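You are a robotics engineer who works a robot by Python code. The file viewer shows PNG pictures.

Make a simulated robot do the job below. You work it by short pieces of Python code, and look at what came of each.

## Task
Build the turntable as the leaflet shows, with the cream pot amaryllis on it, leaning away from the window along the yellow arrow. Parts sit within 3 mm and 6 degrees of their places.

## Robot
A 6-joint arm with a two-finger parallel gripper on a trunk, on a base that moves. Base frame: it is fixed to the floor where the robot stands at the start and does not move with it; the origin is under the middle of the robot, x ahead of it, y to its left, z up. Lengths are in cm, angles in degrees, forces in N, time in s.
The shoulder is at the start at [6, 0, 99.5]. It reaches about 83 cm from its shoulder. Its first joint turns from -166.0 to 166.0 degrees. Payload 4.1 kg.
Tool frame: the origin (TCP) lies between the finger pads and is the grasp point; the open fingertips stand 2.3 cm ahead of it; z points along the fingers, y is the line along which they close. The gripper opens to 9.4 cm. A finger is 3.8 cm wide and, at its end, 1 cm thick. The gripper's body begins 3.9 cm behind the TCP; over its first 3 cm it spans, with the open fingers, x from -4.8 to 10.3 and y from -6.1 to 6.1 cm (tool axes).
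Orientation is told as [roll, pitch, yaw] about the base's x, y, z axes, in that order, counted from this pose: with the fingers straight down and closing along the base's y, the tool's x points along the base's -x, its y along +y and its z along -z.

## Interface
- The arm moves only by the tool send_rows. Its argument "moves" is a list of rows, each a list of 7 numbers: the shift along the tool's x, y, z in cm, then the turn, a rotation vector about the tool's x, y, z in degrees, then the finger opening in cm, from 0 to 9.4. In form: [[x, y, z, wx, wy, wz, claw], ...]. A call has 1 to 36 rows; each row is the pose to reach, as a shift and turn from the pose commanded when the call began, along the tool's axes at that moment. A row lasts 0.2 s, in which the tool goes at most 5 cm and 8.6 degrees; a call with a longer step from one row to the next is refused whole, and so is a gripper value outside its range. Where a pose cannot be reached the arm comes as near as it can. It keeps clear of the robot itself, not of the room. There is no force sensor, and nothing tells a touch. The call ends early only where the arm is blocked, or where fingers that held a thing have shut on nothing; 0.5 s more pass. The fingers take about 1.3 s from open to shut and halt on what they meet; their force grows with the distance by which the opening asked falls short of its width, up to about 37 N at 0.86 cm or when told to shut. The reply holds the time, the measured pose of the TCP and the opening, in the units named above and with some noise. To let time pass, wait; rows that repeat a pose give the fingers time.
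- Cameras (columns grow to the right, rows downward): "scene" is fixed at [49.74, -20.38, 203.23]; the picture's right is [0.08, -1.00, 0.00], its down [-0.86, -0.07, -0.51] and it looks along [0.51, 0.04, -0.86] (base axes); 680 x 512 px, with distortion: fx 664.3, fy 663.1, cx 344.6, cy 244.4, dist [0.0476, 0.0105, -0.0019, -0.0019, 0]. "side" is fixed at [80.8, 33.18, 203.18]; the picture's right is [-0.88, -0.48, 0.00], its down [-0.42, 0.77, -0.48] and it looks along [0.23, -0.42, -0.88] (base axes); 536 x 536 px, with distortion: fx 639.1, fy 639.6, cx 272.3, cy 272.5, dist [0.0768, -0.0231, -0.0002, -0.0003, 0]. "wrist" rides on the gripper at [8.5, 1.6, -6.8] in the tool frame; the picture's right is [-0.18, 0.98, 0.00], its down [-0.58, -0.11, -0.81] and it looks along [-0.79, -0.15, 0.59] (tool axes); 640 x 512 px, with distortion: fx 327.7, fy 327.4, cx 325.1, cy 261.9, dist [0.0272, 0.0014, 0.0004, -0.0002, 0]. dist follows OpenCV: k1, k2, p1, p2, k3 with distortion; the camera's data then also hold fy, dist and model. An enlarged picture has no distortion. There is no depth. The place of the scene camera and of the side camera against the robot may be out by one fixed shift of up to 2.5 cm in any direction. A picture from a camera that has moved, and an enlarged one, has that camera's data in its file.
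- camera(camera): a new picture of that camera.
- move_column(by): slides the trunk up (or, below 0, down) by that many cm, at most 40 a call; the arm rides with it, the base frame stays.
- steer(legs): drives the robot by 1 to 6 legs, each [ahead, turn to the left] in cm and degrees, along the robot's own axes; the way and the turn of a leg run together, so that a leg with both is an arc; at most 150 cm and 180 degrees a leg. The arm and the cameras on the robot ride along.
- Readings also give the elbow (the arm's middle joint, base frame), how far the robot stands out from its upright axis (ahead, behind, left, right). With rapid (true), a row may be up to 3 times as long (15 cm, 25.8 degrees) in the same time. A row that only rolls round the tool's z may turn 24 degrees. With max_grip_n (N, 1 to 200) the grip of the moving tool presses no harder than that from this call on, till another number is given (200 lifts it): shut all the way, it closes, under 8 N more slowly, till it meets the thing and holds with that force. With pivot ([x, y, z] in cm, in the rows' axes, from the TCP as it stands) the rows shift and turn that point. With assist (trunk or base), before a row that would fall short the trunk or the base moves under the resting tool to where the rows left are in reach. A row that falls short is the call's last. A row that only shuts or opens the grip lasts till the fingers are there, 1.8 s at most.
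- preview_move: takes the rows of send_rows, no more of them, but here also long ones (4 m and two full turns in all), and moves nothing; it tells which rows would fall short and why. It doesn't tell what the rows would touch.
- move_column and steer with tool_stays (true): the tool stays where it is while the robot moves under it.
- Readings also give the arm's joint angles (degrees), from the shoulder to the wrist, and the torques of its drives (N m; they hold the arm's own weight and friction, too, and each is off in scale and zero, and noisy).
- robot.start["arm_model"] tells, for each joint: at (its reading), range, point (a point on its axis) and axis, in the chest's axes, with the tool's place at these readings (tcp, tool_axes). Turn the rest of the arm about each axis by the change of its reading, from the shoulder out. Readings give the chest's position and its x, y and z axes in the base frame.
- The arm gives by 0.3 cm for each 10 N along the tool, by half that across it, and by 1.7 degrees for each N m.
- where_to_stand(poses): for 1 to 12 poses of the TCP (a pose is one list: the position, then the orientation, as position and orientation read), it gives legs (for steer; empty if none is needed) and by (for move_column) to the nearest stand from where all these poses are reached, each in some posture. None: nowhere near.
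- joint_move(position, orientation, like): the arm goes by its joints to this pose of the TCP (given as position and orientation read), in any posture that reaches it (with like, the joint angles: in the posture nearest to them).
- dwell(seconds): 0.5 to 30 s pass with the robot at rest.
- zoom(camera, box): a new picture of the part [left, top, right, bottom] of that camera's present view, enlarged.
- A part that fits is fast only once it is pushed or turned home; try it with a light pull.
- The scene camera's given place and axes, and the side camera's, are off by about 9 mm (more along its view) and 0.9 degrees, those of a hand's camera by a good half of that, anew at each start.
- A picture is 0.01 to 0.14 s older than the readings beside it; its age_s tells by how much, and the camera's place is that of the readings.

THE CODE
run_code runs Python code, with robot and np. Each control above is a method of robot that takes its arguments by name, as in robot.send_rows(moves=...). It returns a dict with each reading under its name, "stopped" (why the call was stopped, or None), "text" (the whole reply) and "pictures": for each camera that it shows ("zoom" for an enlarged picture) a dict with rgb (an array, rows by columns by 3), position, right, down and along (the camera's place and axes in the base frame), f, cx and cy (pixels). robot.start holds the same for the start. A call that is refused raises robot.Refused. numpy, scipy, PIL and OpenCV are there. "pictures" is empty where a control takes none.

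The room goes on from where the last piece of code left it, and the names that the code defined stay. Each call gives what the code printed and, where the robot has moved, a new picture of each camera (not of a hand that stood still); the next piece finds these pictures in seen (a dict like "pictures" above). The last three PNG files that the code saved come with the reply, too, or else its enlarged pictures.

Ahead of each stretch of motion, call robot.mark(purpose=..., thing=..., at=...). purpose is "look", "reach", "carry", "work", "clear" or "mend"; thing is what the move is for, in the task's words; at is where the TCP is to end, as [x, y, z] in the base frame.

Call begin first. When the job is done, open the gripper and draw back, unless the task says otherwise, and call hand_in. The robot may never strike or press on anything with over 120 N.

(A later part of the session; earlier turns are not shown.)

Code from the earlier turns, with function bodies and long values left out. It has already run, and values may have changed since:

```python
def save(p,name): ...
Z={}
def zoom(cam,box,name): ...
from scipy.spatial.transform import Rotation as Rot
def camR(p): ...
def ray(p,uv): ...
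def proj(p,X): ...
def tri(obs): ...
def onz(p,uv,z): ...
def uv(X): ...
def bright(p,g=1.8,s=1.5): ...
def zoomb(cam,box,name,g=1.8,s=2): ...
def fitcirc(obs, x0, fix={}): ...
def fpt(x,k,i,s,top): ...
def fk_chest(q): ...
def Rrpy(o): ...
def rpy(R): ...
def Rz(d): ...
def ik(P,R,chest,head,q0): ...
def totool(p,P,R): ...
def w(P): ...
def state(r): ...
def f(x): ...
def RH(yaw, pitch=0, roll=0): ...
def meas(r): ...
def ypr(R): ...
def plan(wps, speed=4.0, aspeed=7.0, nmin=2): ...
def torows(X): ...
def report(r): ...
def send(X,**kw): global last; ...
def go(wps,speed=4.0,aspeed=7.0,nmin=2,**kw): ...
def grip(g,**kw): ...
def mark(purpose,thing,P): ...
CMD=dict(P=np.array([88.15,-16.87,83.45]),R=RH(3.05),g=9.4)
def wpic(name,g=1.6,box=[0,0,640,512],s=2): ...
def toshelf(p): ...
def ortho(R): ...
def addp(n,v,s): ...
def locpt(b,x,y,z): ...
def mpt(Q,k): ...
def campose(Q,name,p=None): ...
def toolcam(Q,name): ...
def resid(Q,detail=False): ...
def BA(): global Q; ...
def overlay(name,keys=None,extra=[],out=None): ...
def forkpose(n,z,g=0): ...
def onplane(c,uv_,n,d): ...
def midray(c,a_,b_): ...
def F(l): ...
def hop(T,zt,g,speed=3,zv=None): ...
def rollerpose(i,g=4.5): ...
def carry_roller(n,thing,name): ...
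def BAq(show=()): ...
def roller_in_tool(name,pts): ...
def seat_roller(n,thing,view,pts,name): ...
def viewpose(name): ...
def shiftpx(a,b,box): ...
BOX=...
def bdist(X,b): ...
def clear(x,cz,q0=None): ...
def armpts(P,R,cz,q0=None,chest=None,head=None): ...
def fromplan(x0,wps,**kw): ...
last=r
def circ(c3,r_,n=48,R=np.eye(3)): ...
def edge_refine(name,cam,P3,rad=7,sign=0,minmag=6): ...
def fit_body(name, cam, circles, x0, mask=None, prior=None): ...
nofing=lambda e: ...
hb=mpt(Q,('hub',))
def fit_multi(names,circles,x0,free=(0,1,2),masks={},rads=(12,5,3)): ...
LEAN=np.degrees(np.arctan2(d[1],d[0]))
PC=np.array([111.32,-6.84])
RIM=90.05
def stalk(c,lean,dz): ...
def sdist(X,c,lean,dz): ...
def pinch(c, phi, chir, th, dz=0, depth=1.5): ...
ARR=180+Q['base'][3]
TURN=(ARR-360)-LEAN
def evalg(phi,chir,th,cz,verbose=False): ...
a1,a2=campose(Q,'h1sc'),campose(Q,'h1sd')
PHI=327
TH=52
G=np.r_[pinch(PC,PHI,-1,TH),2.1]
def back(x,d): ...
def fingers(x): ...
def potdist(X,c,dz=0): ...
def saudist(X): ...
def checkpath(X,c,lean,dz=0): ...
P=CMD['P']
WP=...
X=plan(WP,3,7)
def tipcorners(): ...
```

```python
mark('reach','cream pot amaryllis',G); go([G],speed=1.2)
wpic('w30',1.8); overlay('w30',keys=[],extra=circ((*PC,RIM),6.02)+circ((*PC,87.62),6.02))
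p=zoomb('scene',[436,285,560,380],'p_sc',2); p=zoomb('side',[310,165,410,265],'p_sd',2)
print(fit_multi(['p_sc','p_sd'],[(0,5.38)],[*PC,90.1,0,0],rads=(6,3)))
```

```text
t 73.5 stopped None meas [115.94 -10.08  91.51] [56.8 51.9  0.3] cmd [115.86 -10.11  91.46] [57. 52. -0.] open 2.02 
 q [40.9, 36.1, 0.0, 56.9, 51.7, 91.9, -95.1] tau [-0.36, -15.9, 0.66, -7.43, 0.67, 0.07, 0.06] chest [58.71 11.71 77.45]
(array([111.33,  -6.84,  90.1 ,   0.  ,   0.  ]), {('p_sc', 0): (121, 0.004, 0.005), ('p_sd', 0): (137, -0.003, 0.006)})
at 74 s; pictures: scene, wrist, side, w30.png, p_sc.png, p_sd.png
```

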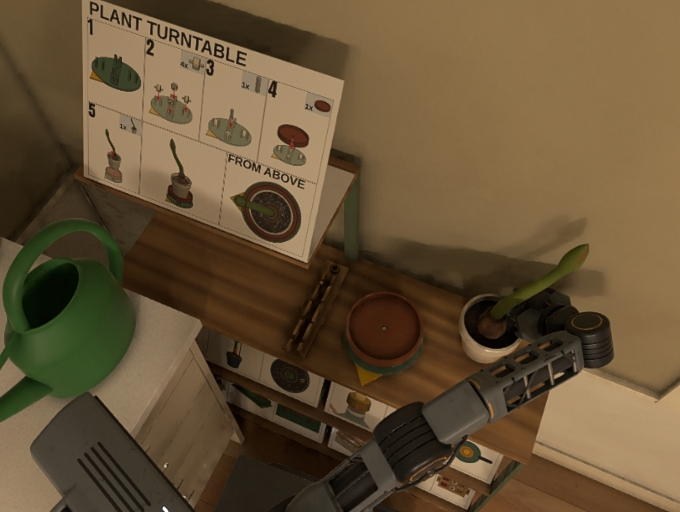

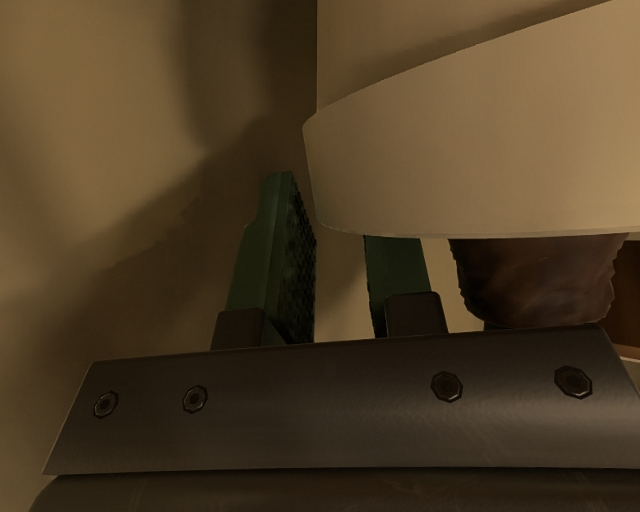

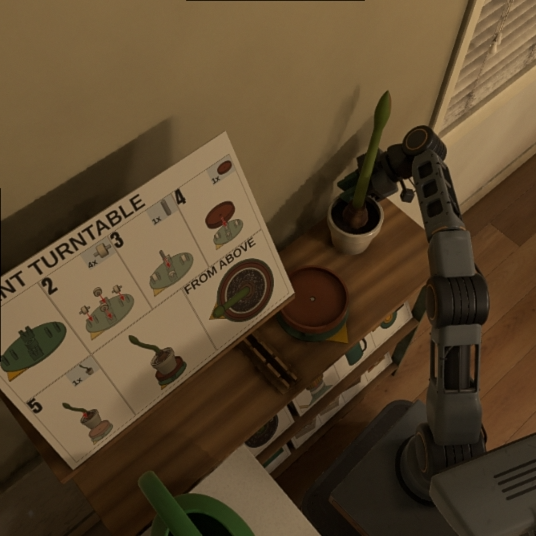

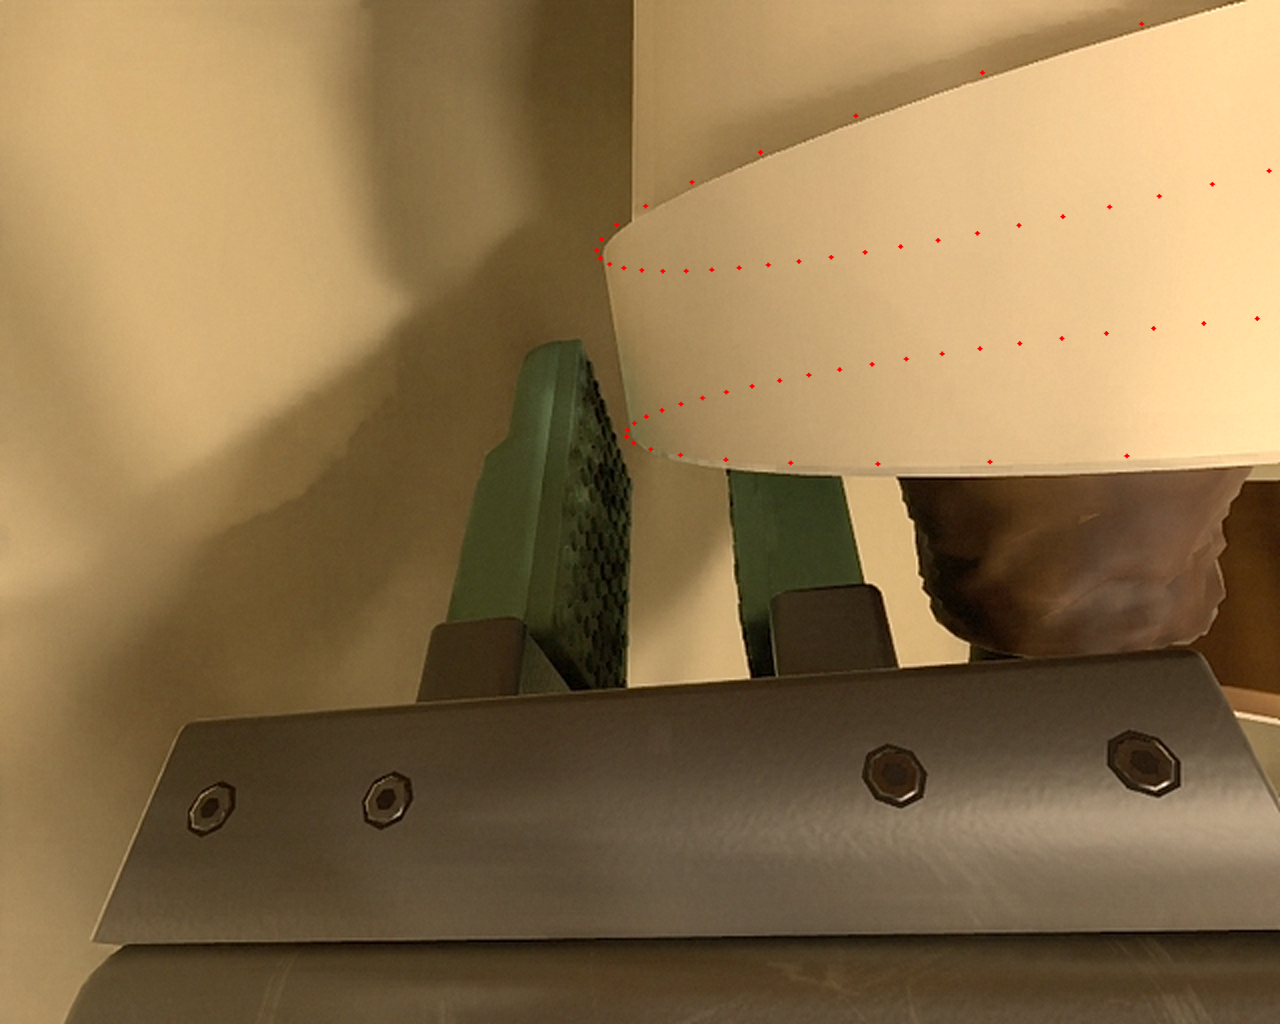

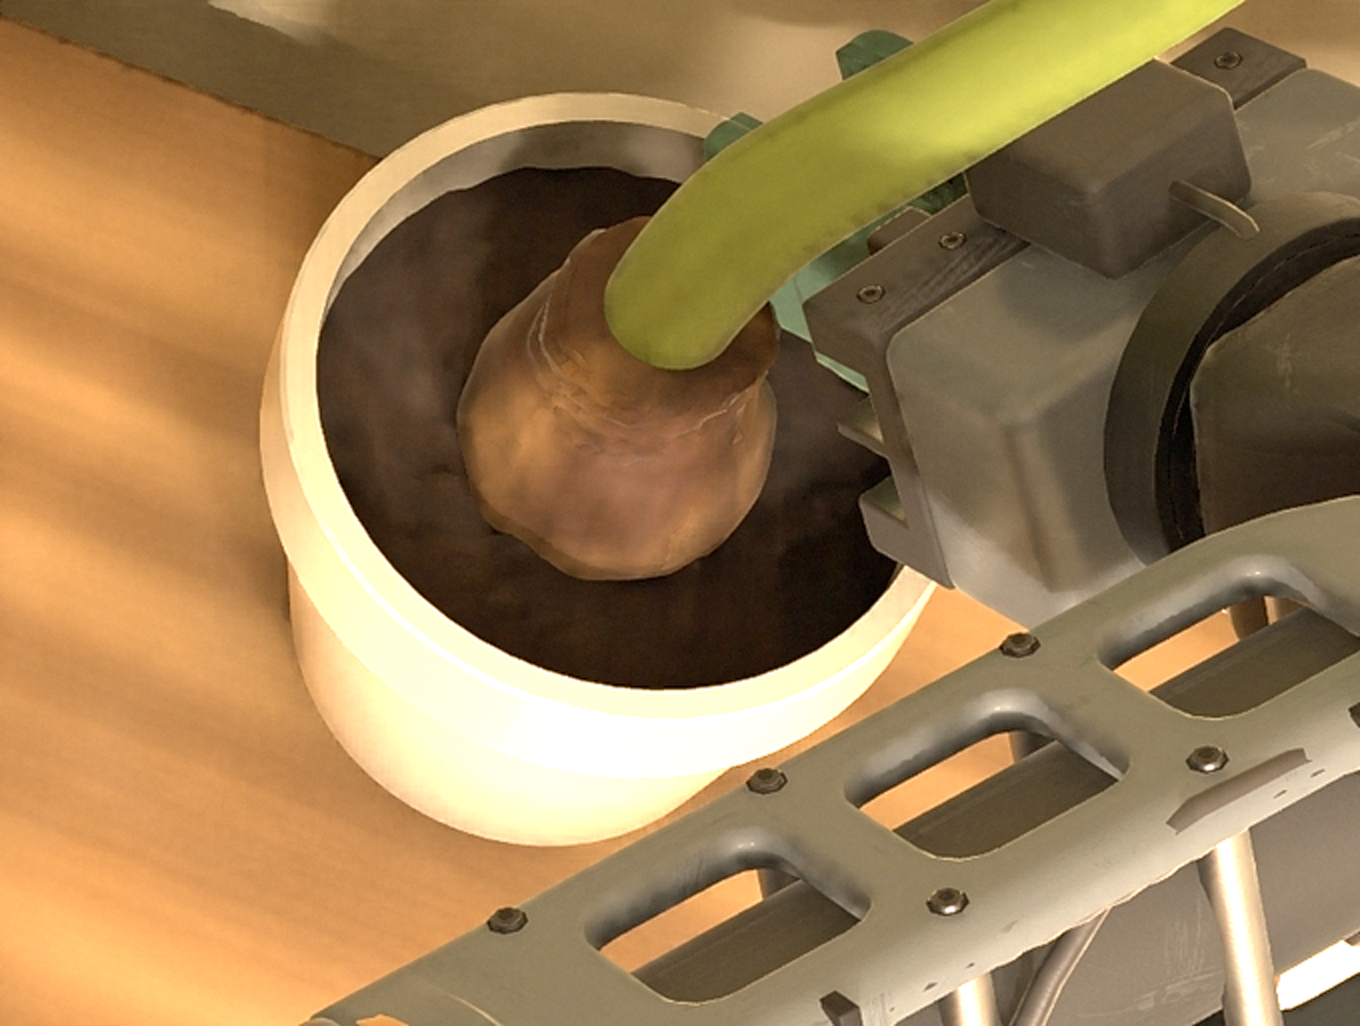

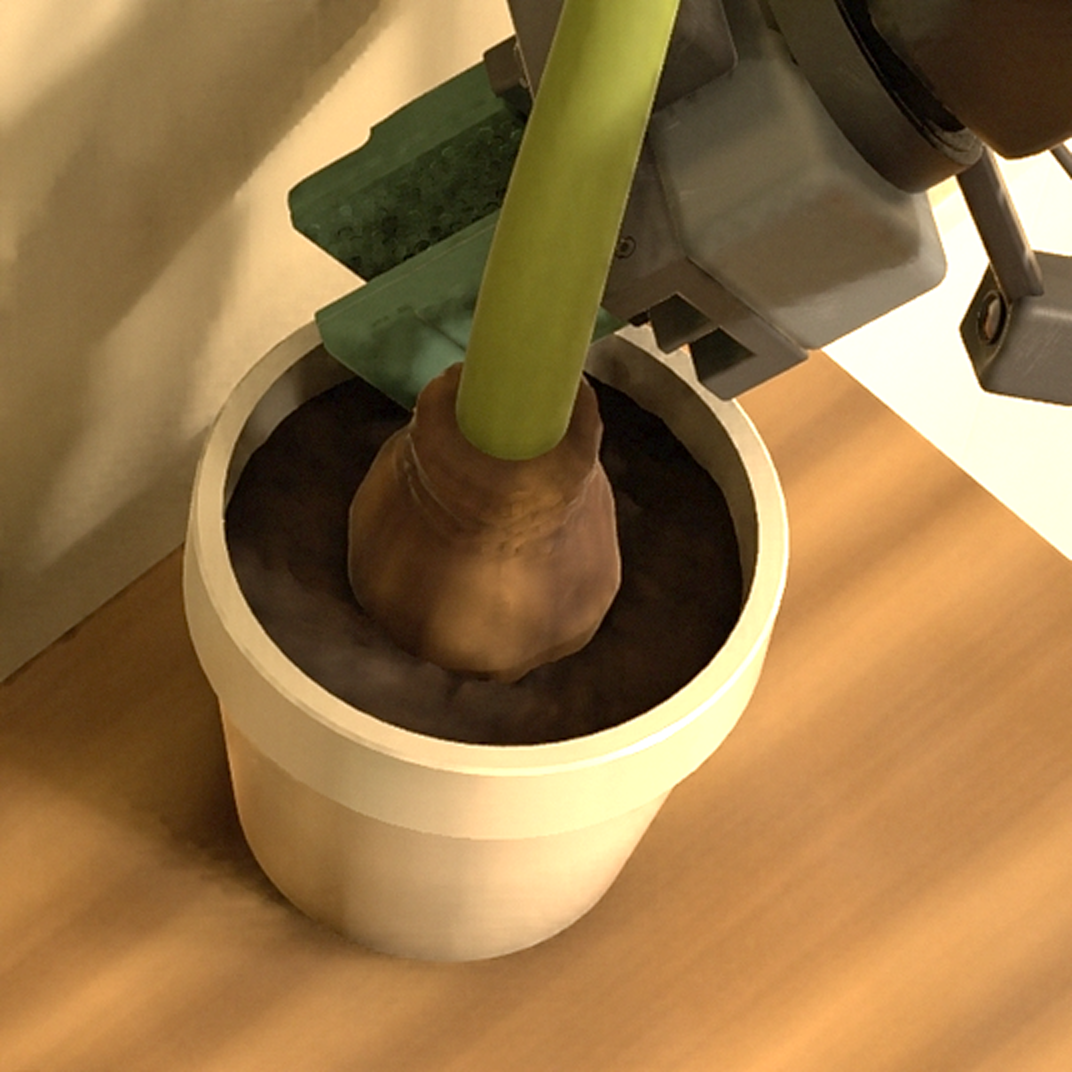

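```python
r=grip(0,max_grip_n=200); assert .5<r['opening']<1.3
wpic('w31',1.8)
p=zoomb('scene',[436,285,560,380],'p_sc',2); p=zoomb('side',[310,165,410,265],'p_sd',2)
xg,o_=fit_multi(['p_sc','p_sd'],[(0,5.38),(-10.08,4.36)],[*PC,90.1,0,0],free=range(5),rads=(14,6,3)); print(xg,o_)
assert np.abs(xg[3:]).max()<3
T=np.r_[CMD['P']+[0,0,1.6],ypr(CMD['R']),0]; mark('carry','cream pot amaryllis',T); go([T],speed=.8)
wpic('w32',1.8)
p=zoomb('scene',[436,275,560,370],'p_sc',2,1.5); p=zoomb('side',[310,160,410,260],'p_sd',2,1.5)
xl,o_=fit_multi(['p_sc','p_sd'],[(0,5.38),(-10.08,4.36)],xg+[0,0,1.4,0,0],free=range(5),rads=(14,6,3)); print(xl,o_)
print(shiftpx('w31','w32',(590,200,700,300)),shiftpx('w31','w32',(890,480,1260,640)))
```

```text
t 74.3 stopped None meas [115.9  -10.06  91.52] [56.8 51.9  0.2] cmd [115.86 -10.11  91.46] [57. 52. -0.] open 0.95 
 q [40.9, 36.1, 0.0, 56.9, 51.7, 92.0, -95.2] tau [-0.03, -16.66, 0.54, -7.49, 1.0, -0.37, 0.01] chest [58.7  11.71 77.45]
[111.49  -6.87  90.17   0.16   0.88] {('p_sc', 0): (117, 0.004, 0.006), ('p_sc', 1): (79, 0.014, 0.019), ('p_sd', 0): (138, -0.004, 0.006), ('p_sd', 1): (78, -0.015, 0.015)}
t 76.5 stopped None meas [115.87 -10.04  92.99] [57.  51.9 -0.3] cmd [115.86 -10.11  93.06] [57. 52. -0.] open 0.96 
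 q [41.0, 36.2, 0.0, 54.2, 51.9, 93.5, -93.4] tau [-0.48, -21.73, 0.42, -9.55, 1.93, 0.38, 0.26] chest [58.76 11.69 77.45]
[111.46  -6.94  90.97  -1.71  -3.3 ] {('p_sc', 0): (80, 0.012, 0.014), ('p_sc', 1): (44, -0.003, 0.023), ('p_sd', 0): (85, 0.008, 0.019), ('p_sd', 1): (33, -0.005, 0.032)}
(-17, -8, 0.91) (20, -39, 0.76)
at 76 s; pictures: scene, wrist, side, w32.png, p_sc.png, p_sd.png
```

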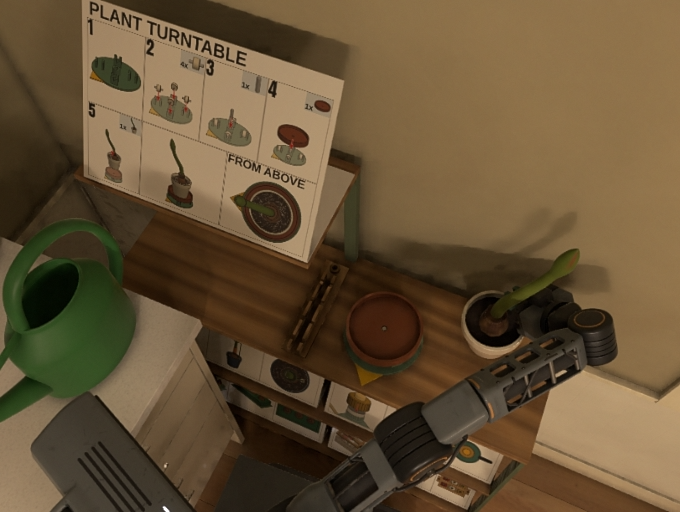

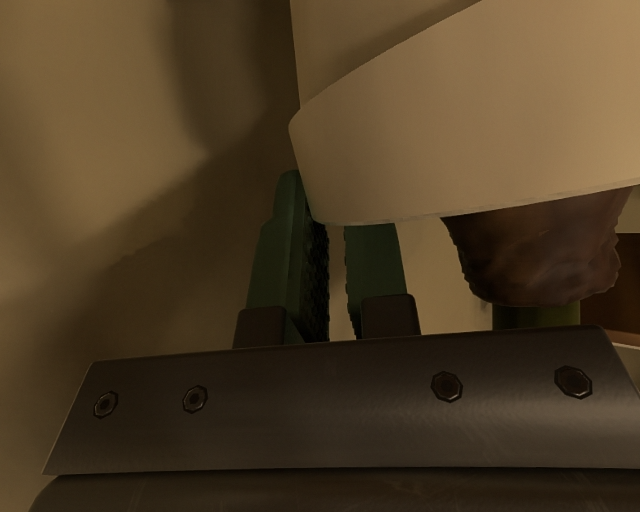

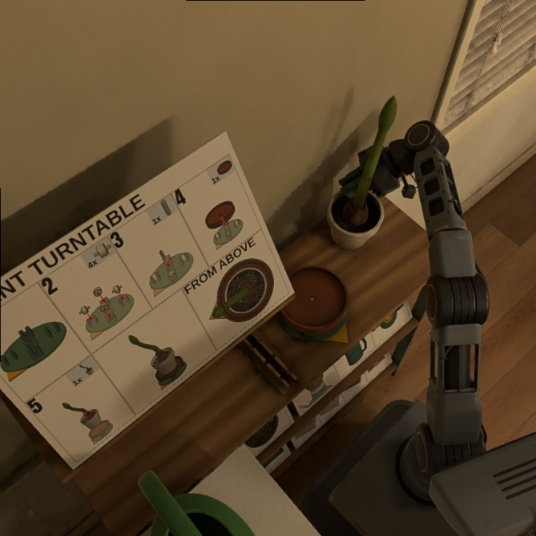

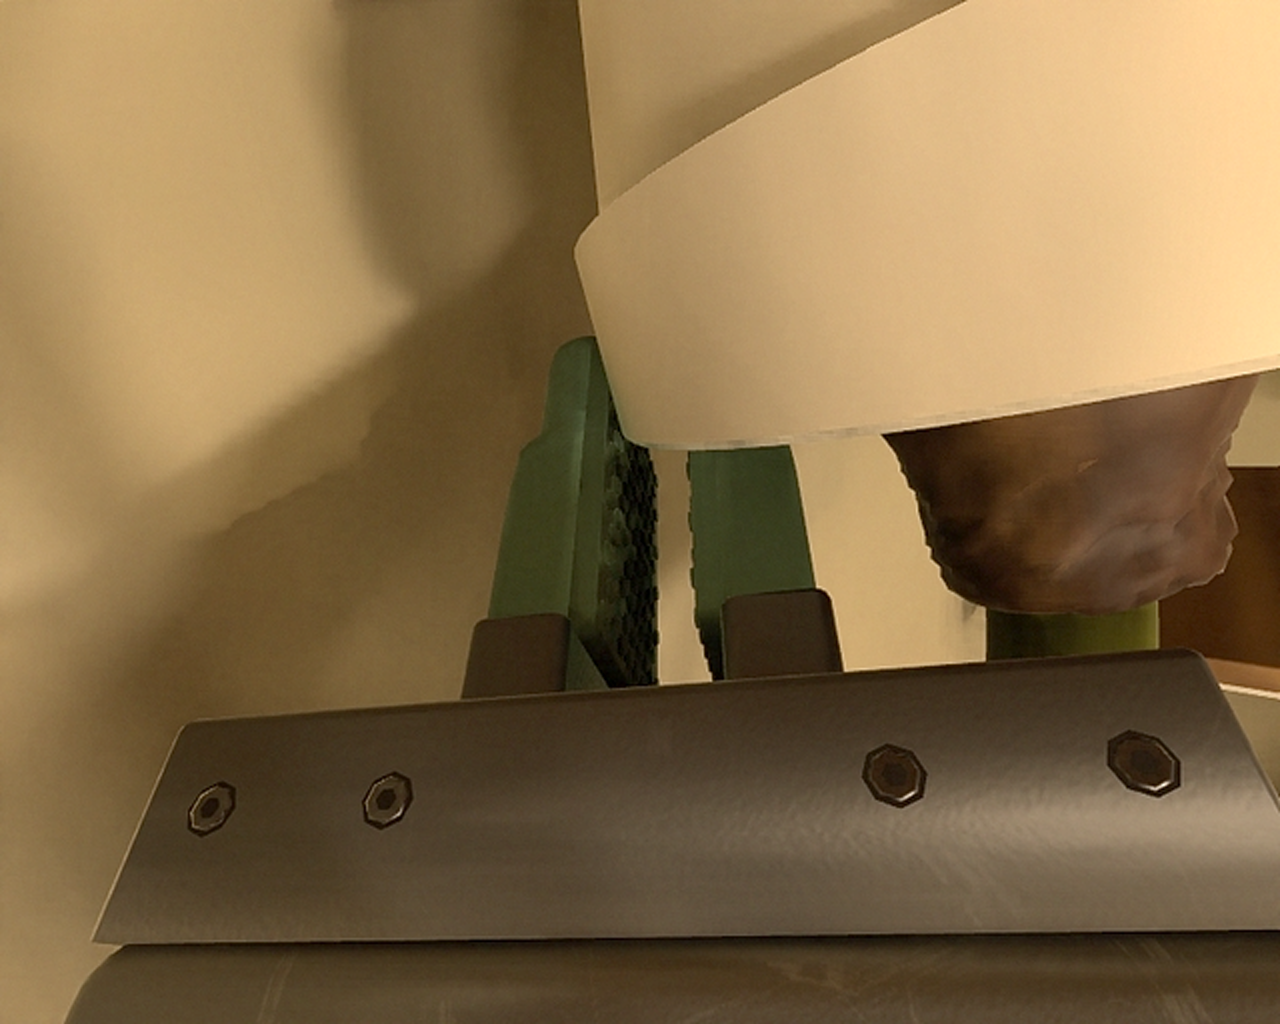

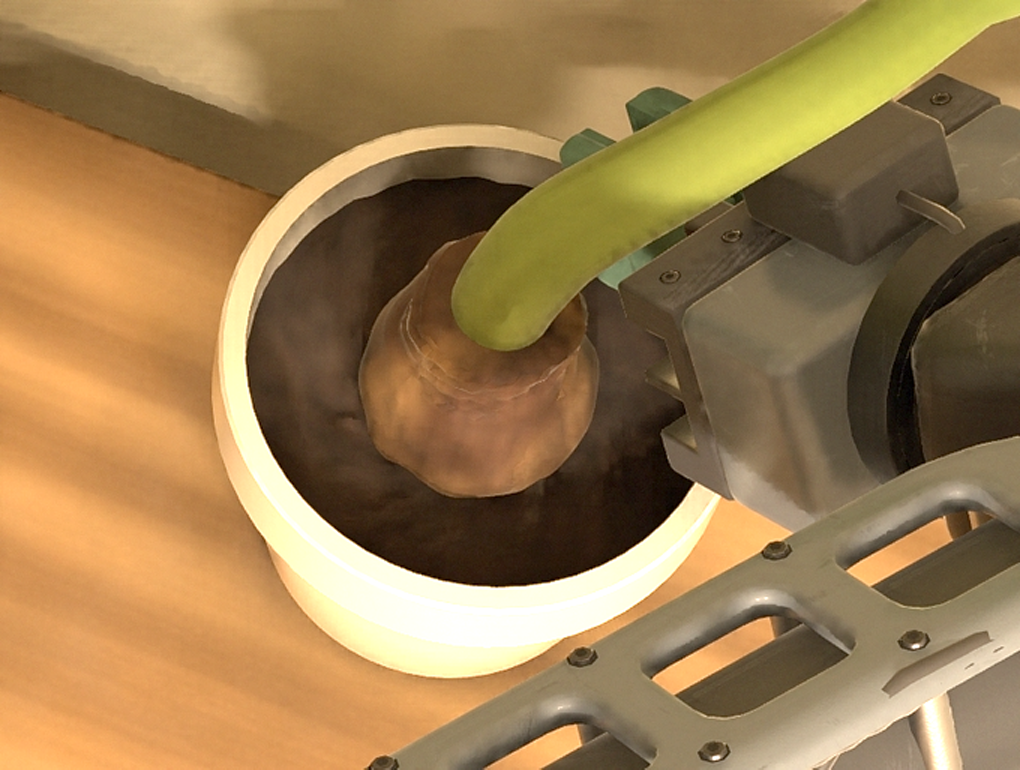

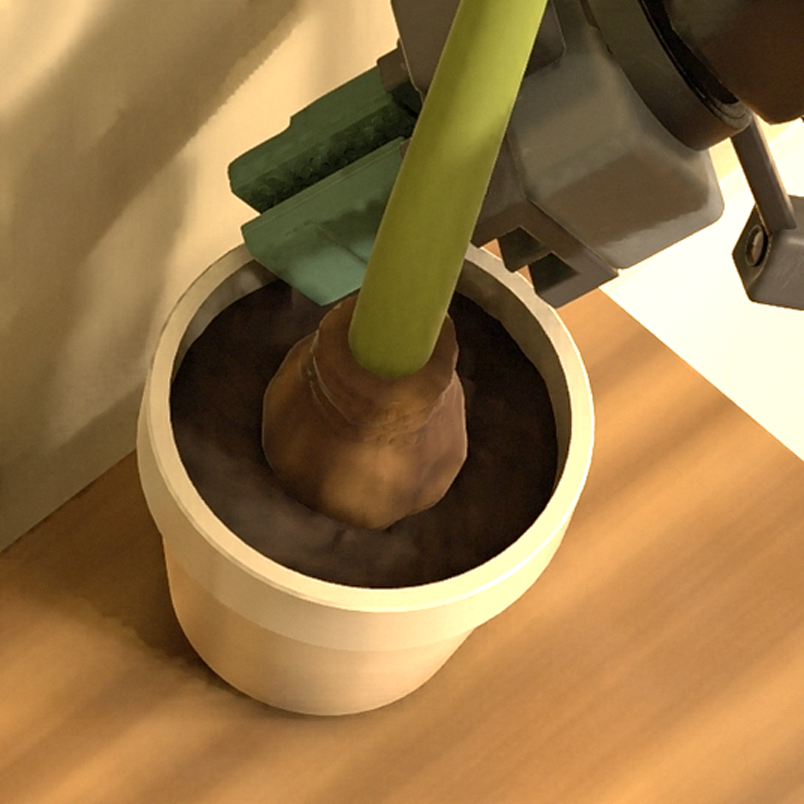

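```python
def potfit(x0,bsc,bsd,rads=(14,10,6,3),s=2):
    zoomb('scene',bsc,'p_sc',1.7,s); zoomb('side',bsd,'p_sd',1.9,s)
    x,o_=fit_multi(['p_sc','p_sd'],[(0,5.38),(-10.08,4.36)],x0,free=range(5),rads=rads)
    return x,o_
xl,o_=potfit(xl,[436,275,560,370],[310,160,410,260]); print(xl,o_)
r=robot.dwell(seconds=1.5); last=r; report(r)
xl2,o_=potfit(xl,[436,275,560,370],[310,160,410,260]); print(xl2,o_)
wpic('w33',1.8)
print(shiftpx('w32','w33',(560,200,680,300)),shiftpx('w32','w33',(890,460,1260,620)))
import os
for f_ in('p_sc.png','w33.png'): os.remove(f_)
R=Rot.from_rotvec([*xl2[3:],0],degrees=True).as_matrix()
overlay('p_sd',keys=[],extra=circ(xl2[:3],5.38,48,R)+circ(xl2[:3]-10.08*R[:,2],4.36,48,R))
```

```text
[111.45  -6.93  90.93  -3.32  -5.42] {('p_sc', 0): (121, 0.004, 0.005), ('p_sc', 1): (62, 0.012, 0.019), ('p_sd', 0): (136, -0.005, 0.006), ('p_sd', 1): (77, -0.014, 0.016)}
t 78.0 stopped None meas [115.86 -10.06  93.04] [57.  51.9 -0.3] cmd [115.86 -10.11  93.06] [57. 52. -0.] open 0.96 
 q [41.0, 36.0, 0.0, 54.4, 51.9, 93.5, -93.4] tau [0.05, -20.94, 0.67, -10.05, 1.92, 0.44, 0.3] chest [58.75 11.69 77.45]
[111.44  -6.88  90.93  -3.32  -5.42] {('p_sc', 0): (120, 0.004, 0.005), ('p_sc', 1): (66, 0.015, 0.021), ('p_sd', 0): (134, -0.006, 0.007), ('p_sd', 1): (78, -0.013, 0.015)}
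(0, 0, 1.0) (0, 0, 1.0)
at 78 s; pictures: scene, wrist, side, p_sd.png
```

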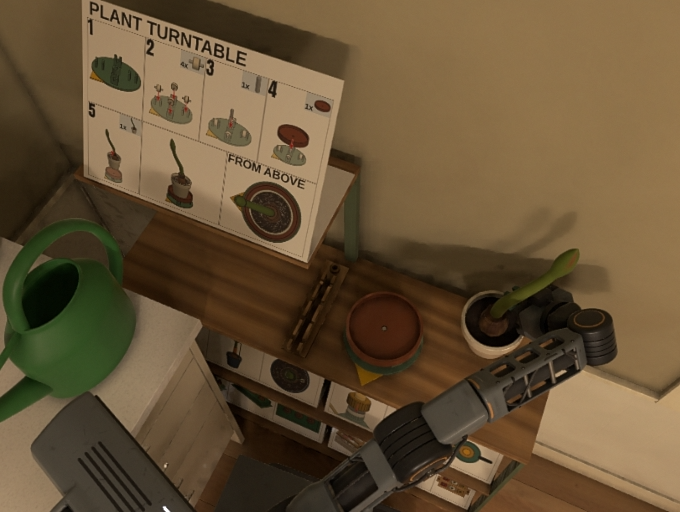

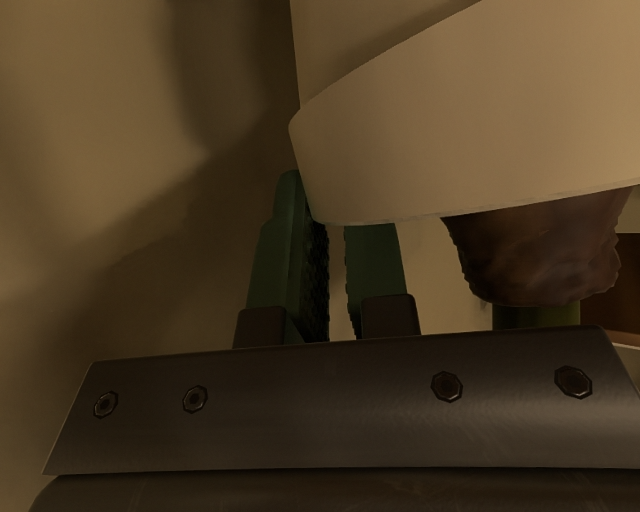

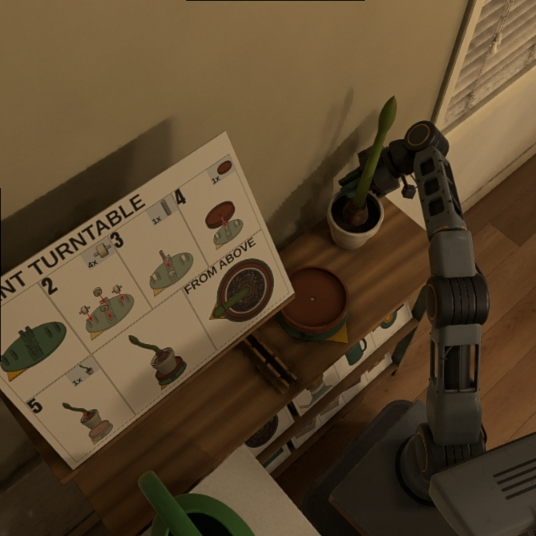

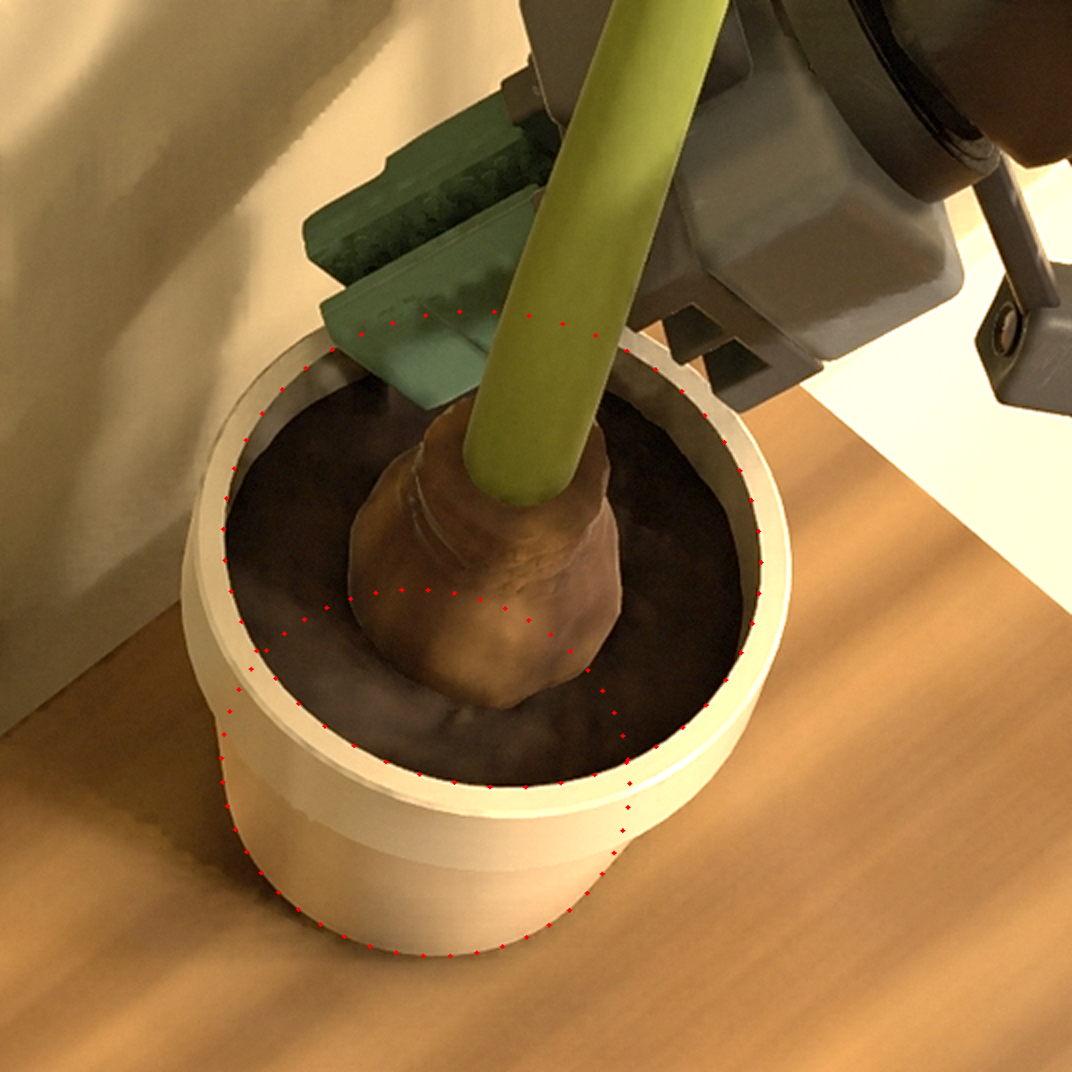

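```python
zoomb('scene',[520,215,633,300],'t_sc',1.6,1); zoomb('side',[345,60,435,150],'t_sd',1.8,1)
def sm(t,a=0,b=1): t=np.clip((t-a)/(b-a),0,1); return t*t*(3-2*t)
Rp0=Rot.from_rotvec([*xl2[3:],0],degrees=True).as_matrix(); B0=xl2[:3]-10.08*Rp0[:,2]; print('bottom',B0)
Ph,Rh=CMD['P'].copy(),CMD['R'].copy(); N=36; X=[]; q=last['joint angles']
for i in range(1,N+1):
    t=i/N; s=sm(t,.03,.92); lev=sm(t,.72,1)*1.05
    Bc=np.r_[B0[:2]+(hb[:2]-B0[:2])*s,B0[2]+(87.25-B0[2])*sm(t,0,.36)+(85.0-87.25)*sm(t,.74,1)]
    Rr=Rz(TURN*sm(t,0,1))@Rot.from_rotvec(-lev*np.r_[xl2[3:],0],degrees=True).as_matrix()
    x=np.r_[Bc+Rr@(Ph-B0),ypr(Rr@Rh),0]; X.append(x)
    if i%3==0:
        q,c_,pts=armpts(x[:3],RH(*x[3:6]),77.45,q); d=min((round(float(bdist(Y,b)),1),k,n) for k,Y in pts.items() for n,b in BOX.items())
        Rp=Rr@Rp0; body=np.array(circ(Bc,4.36,48,Rp)+circ(Bc+2*Rp[:,2],4.7,48,Rp)+circ(Bc+5*Rp[:,2],5.2,48,Rp))
        print(x[:6].round(1),q.round(),round(c_,2),d,'pot-saucer rim',saudist(body).round(1))
XC=np.array(X); print(np.linalg.norm(np.diff(XC[:,:3],axis=0),axis=1).max()); print(robot.preview_move(moves=torows(XC))['text'])
```

```text
bottom [112.39  -7.46  80.92]
[115.7 -10.   93.9  54.7  52.   -0. ] [ 41.  35.   0.  55.  52.  92. -91.] 0.0 (2.2, 'hand', 'wall') pot-saucer rim 7.8
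[114.9  -9.4  95.9  48.2  52.   -0. ] [ 41.  29.   0.  61.  52.  87. -88.] 0.0 (3.5, 'hand', 'wall') pot-saucer rim 7.1
[113.6  -8.1  98.   38.5  52.   -0. ] [ 40.  20.   0.  71.  51.  78. -82.] 0.0 (5.5, 'hand', 'wall') pot-saucer rim 5.7
[111.9  -6.3  99.3  26.3  52.   -0. ] [ 38.   9.   0.  82.  49.  67. -73.] 0.0 (8.3, 'hand', 'wall') pot-saucer rim 3.7
[109.8  -3.9  99.4  12.5  52.   -0. ] [ 34.  -1.   0.  95.  43.  53. -60.] 0.0 (11.6, 'hand', 'wall') pot-saucer rim 1.4
[107.6  -1.2  99.4  -2.1  52.   -0. ] [ 27. -11.   0. 104.  27.  40. -35.] 0.0 (14.3, 'hand', 'wall') pot-saucer rim 1.1
[105.4   1.7  99.4 -16.8  52.   -0. ] [ 16. -17.   0. 110.  -5.  35.   6.] 0.0 (14.4, 'wrist', 'ledge') pot-saucer rim 1.2
[103.5   4.6  99.4 -30.6  52.   -0. ] [  4. -20.   0. 112. -34.  45.  45.] 0.0 (8.7, 'wrist', 'ledge') pot-saucer rim 1.3
[102.    7.2  99.4 -43.   52.    0.3] [ -6. -19.   0. 111. -46.  59.  67.] 0.0 (5.0, 'wrist', 'ledge') pot-saucer rim 1.7
[100.6   8.8  98.5 -55.5  51.9   3.9] [-12. -17.   0. 112. -51.  69.  81.] 0.0 (3.9, 'wrist', 'ledge') pot-saucer rim 2.3
[ 99.6   9.5  97.2 -65.6  51.6   8.5] [-15. -17.   0. 114. -52.  73.  91.] 0.0 (3.7, 'wrist', 'ledge') pot-saucer rim 2.6
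[ 99.3   9.5  96.6 -69.7  51.3  10.7] [-16. -17.   0. 115. -53.  73.  95.] 0.0 (3.5, 'wrist', 'ledge') pot-saucer rim 2.6
1.2204874937925236
every row is in reach
at 78 s; pictures: scene, wrist, side, t_sc.png, t_sd.png
```

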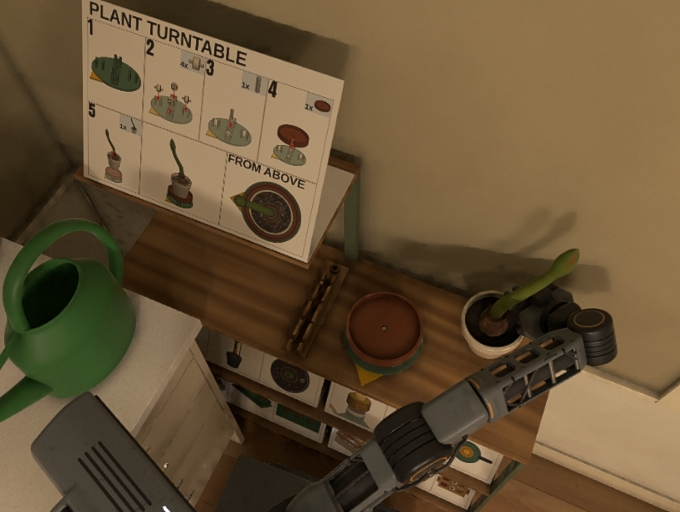

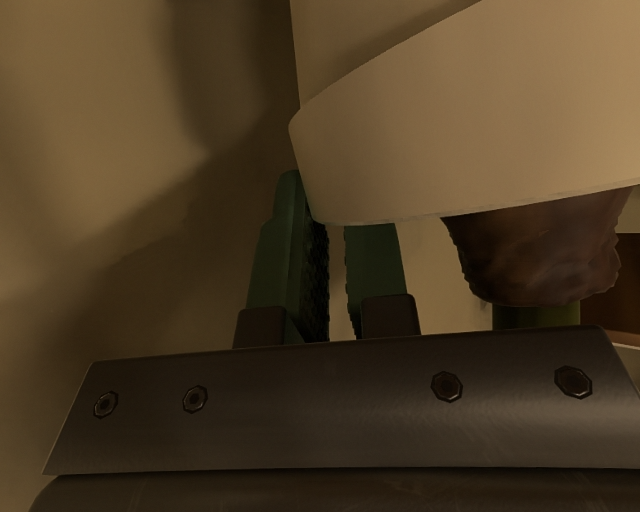

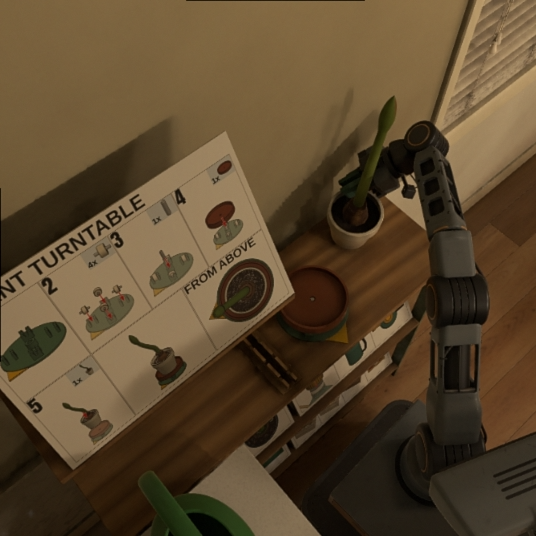

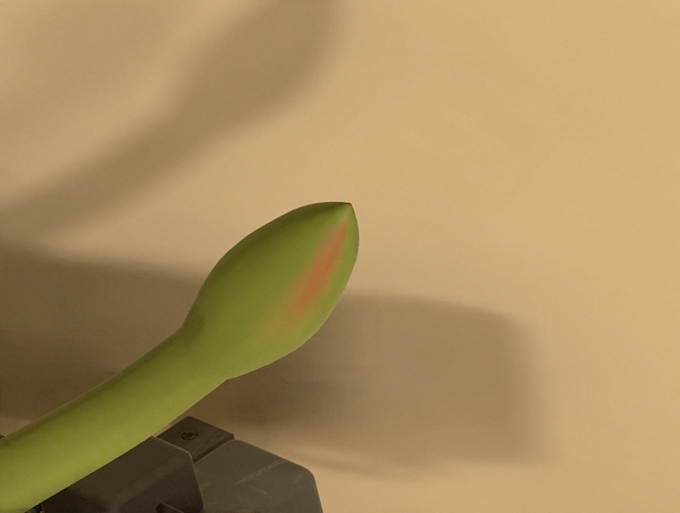

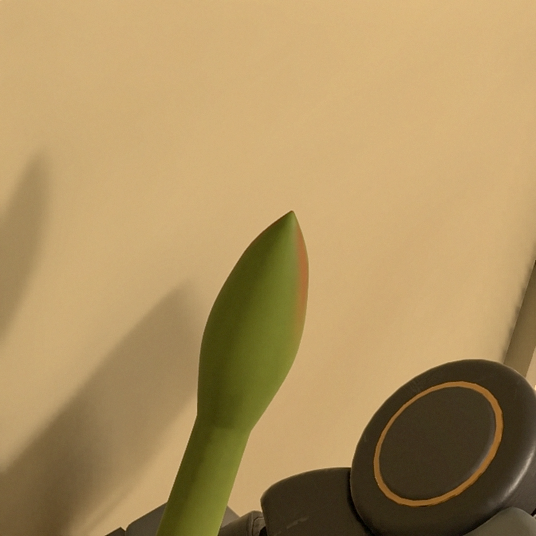

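```python
tip,e=tri([(campose(Q,'t_sc'),(351,203)),(campose(Q,'t_sd'),(293,210))]); d=Rp0.T@(tip-xl2[:3]); lean=np.degrees(np.arctan2(d[1],d[0])); print(tip,e,d,lean)
at=tri([(campose(Q,'base2'),(952,932)),(campose(Q,None,dict(Z['base_sc'],cam='scene')),(232,490))])[0]; ARR2=np.degrees(np.arctan2(*(at-hb)[[1,0]]))%360; print('arrow',at,ARR2,ARR)
assert abs(lean-LEAN)<6
TURN=(ARR-360)-lean; X=[]
for i in range(1,N+1):
    t=i/N; s=sm(t,.03,.92); lev=sm(t,.72,1)*1.05
    Bc=np.r_[B0[:2]+(hb[:2]-B0[:2])*s,B0[2]+(87.7-B0[2])*sm(t,0,.38)+(85.05-87.7)*sm(t,.72,1)]
    Rr=Rz(TURN*sm(t,0,1))@Rot.from_rotvec(-lev*np.r_[xl2[3:],0],degrees=True).as_matrix()
    X.append(np.r_[Bc+Rr@(Ph-B0),ypr(Rr@Rh),0])
XC=np.array(X); mark('carry','cream pot amaryllis',XC[-1]); send(XC)
wpic('w34',1.8); print(shiftpx('w33','w34',(560,200,680,300)),shiftpx('w33','w34',(890,460,1260,620)))
BSC,BSD=[325,270,455,370],[265,240,365,345]
xh,o_=potfit([hb[0],hb[1],95.1,0,0],BSC,BSD,rads=(20,14,10,6,3)); R=Rot.from_rotvec([*xh[3:],0],degrees=True).as_matrix(); print(xh,o_,'bottom',xh[:3]-10.08*R[:,2])
for n_ in('p_sc','p_sd'): overlay(n_,keys=[],extra=circ(xh[:3],5.38,48,R)+circ(xh[:3]-10.08*R[:,2],4.36,48,R))
```

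```text
[113.21 -13.77 118.84] [0.09, 0.09] [ 4.38 -8.49 27.17] -62.697798395152404
arrow [93.3  12.06 80.24] 179.84550814762898 179.70453466445966
t 86.2 stopped None meas [99.31  9.51 96.52] [-68.5  51.2  10.6] cmd [99.28  9.47 96.61] [-69.01  51.33  10.72] open 0.95 
 q [-15.4, -17.5, 0.0, 115.1, -52.5, 72.6, 94.4] tau [0.49, -7.08, 0.56, -12.23, -1.67, -0.4, 0.29] chest [58.76 11.71 77.45]
(3, -178, 0.81) (-23, -51, 0.68)
[104.34  12.21  95.08  -0.09  -0.19] {('p_sc', 0): (95, 0.021, 0.023), ('p_sc', 1): (52, -0.006, 0.022), ('p_sd', 0): (89, -0.011, 0.017), ('p_sd', 1): (53, -0.004, 0.011)} bottom [104.37  12.2   85.  ]
at 86 s; pictures: scene, wrist, side, w34.png, p_sc.png, p_sd.png
```

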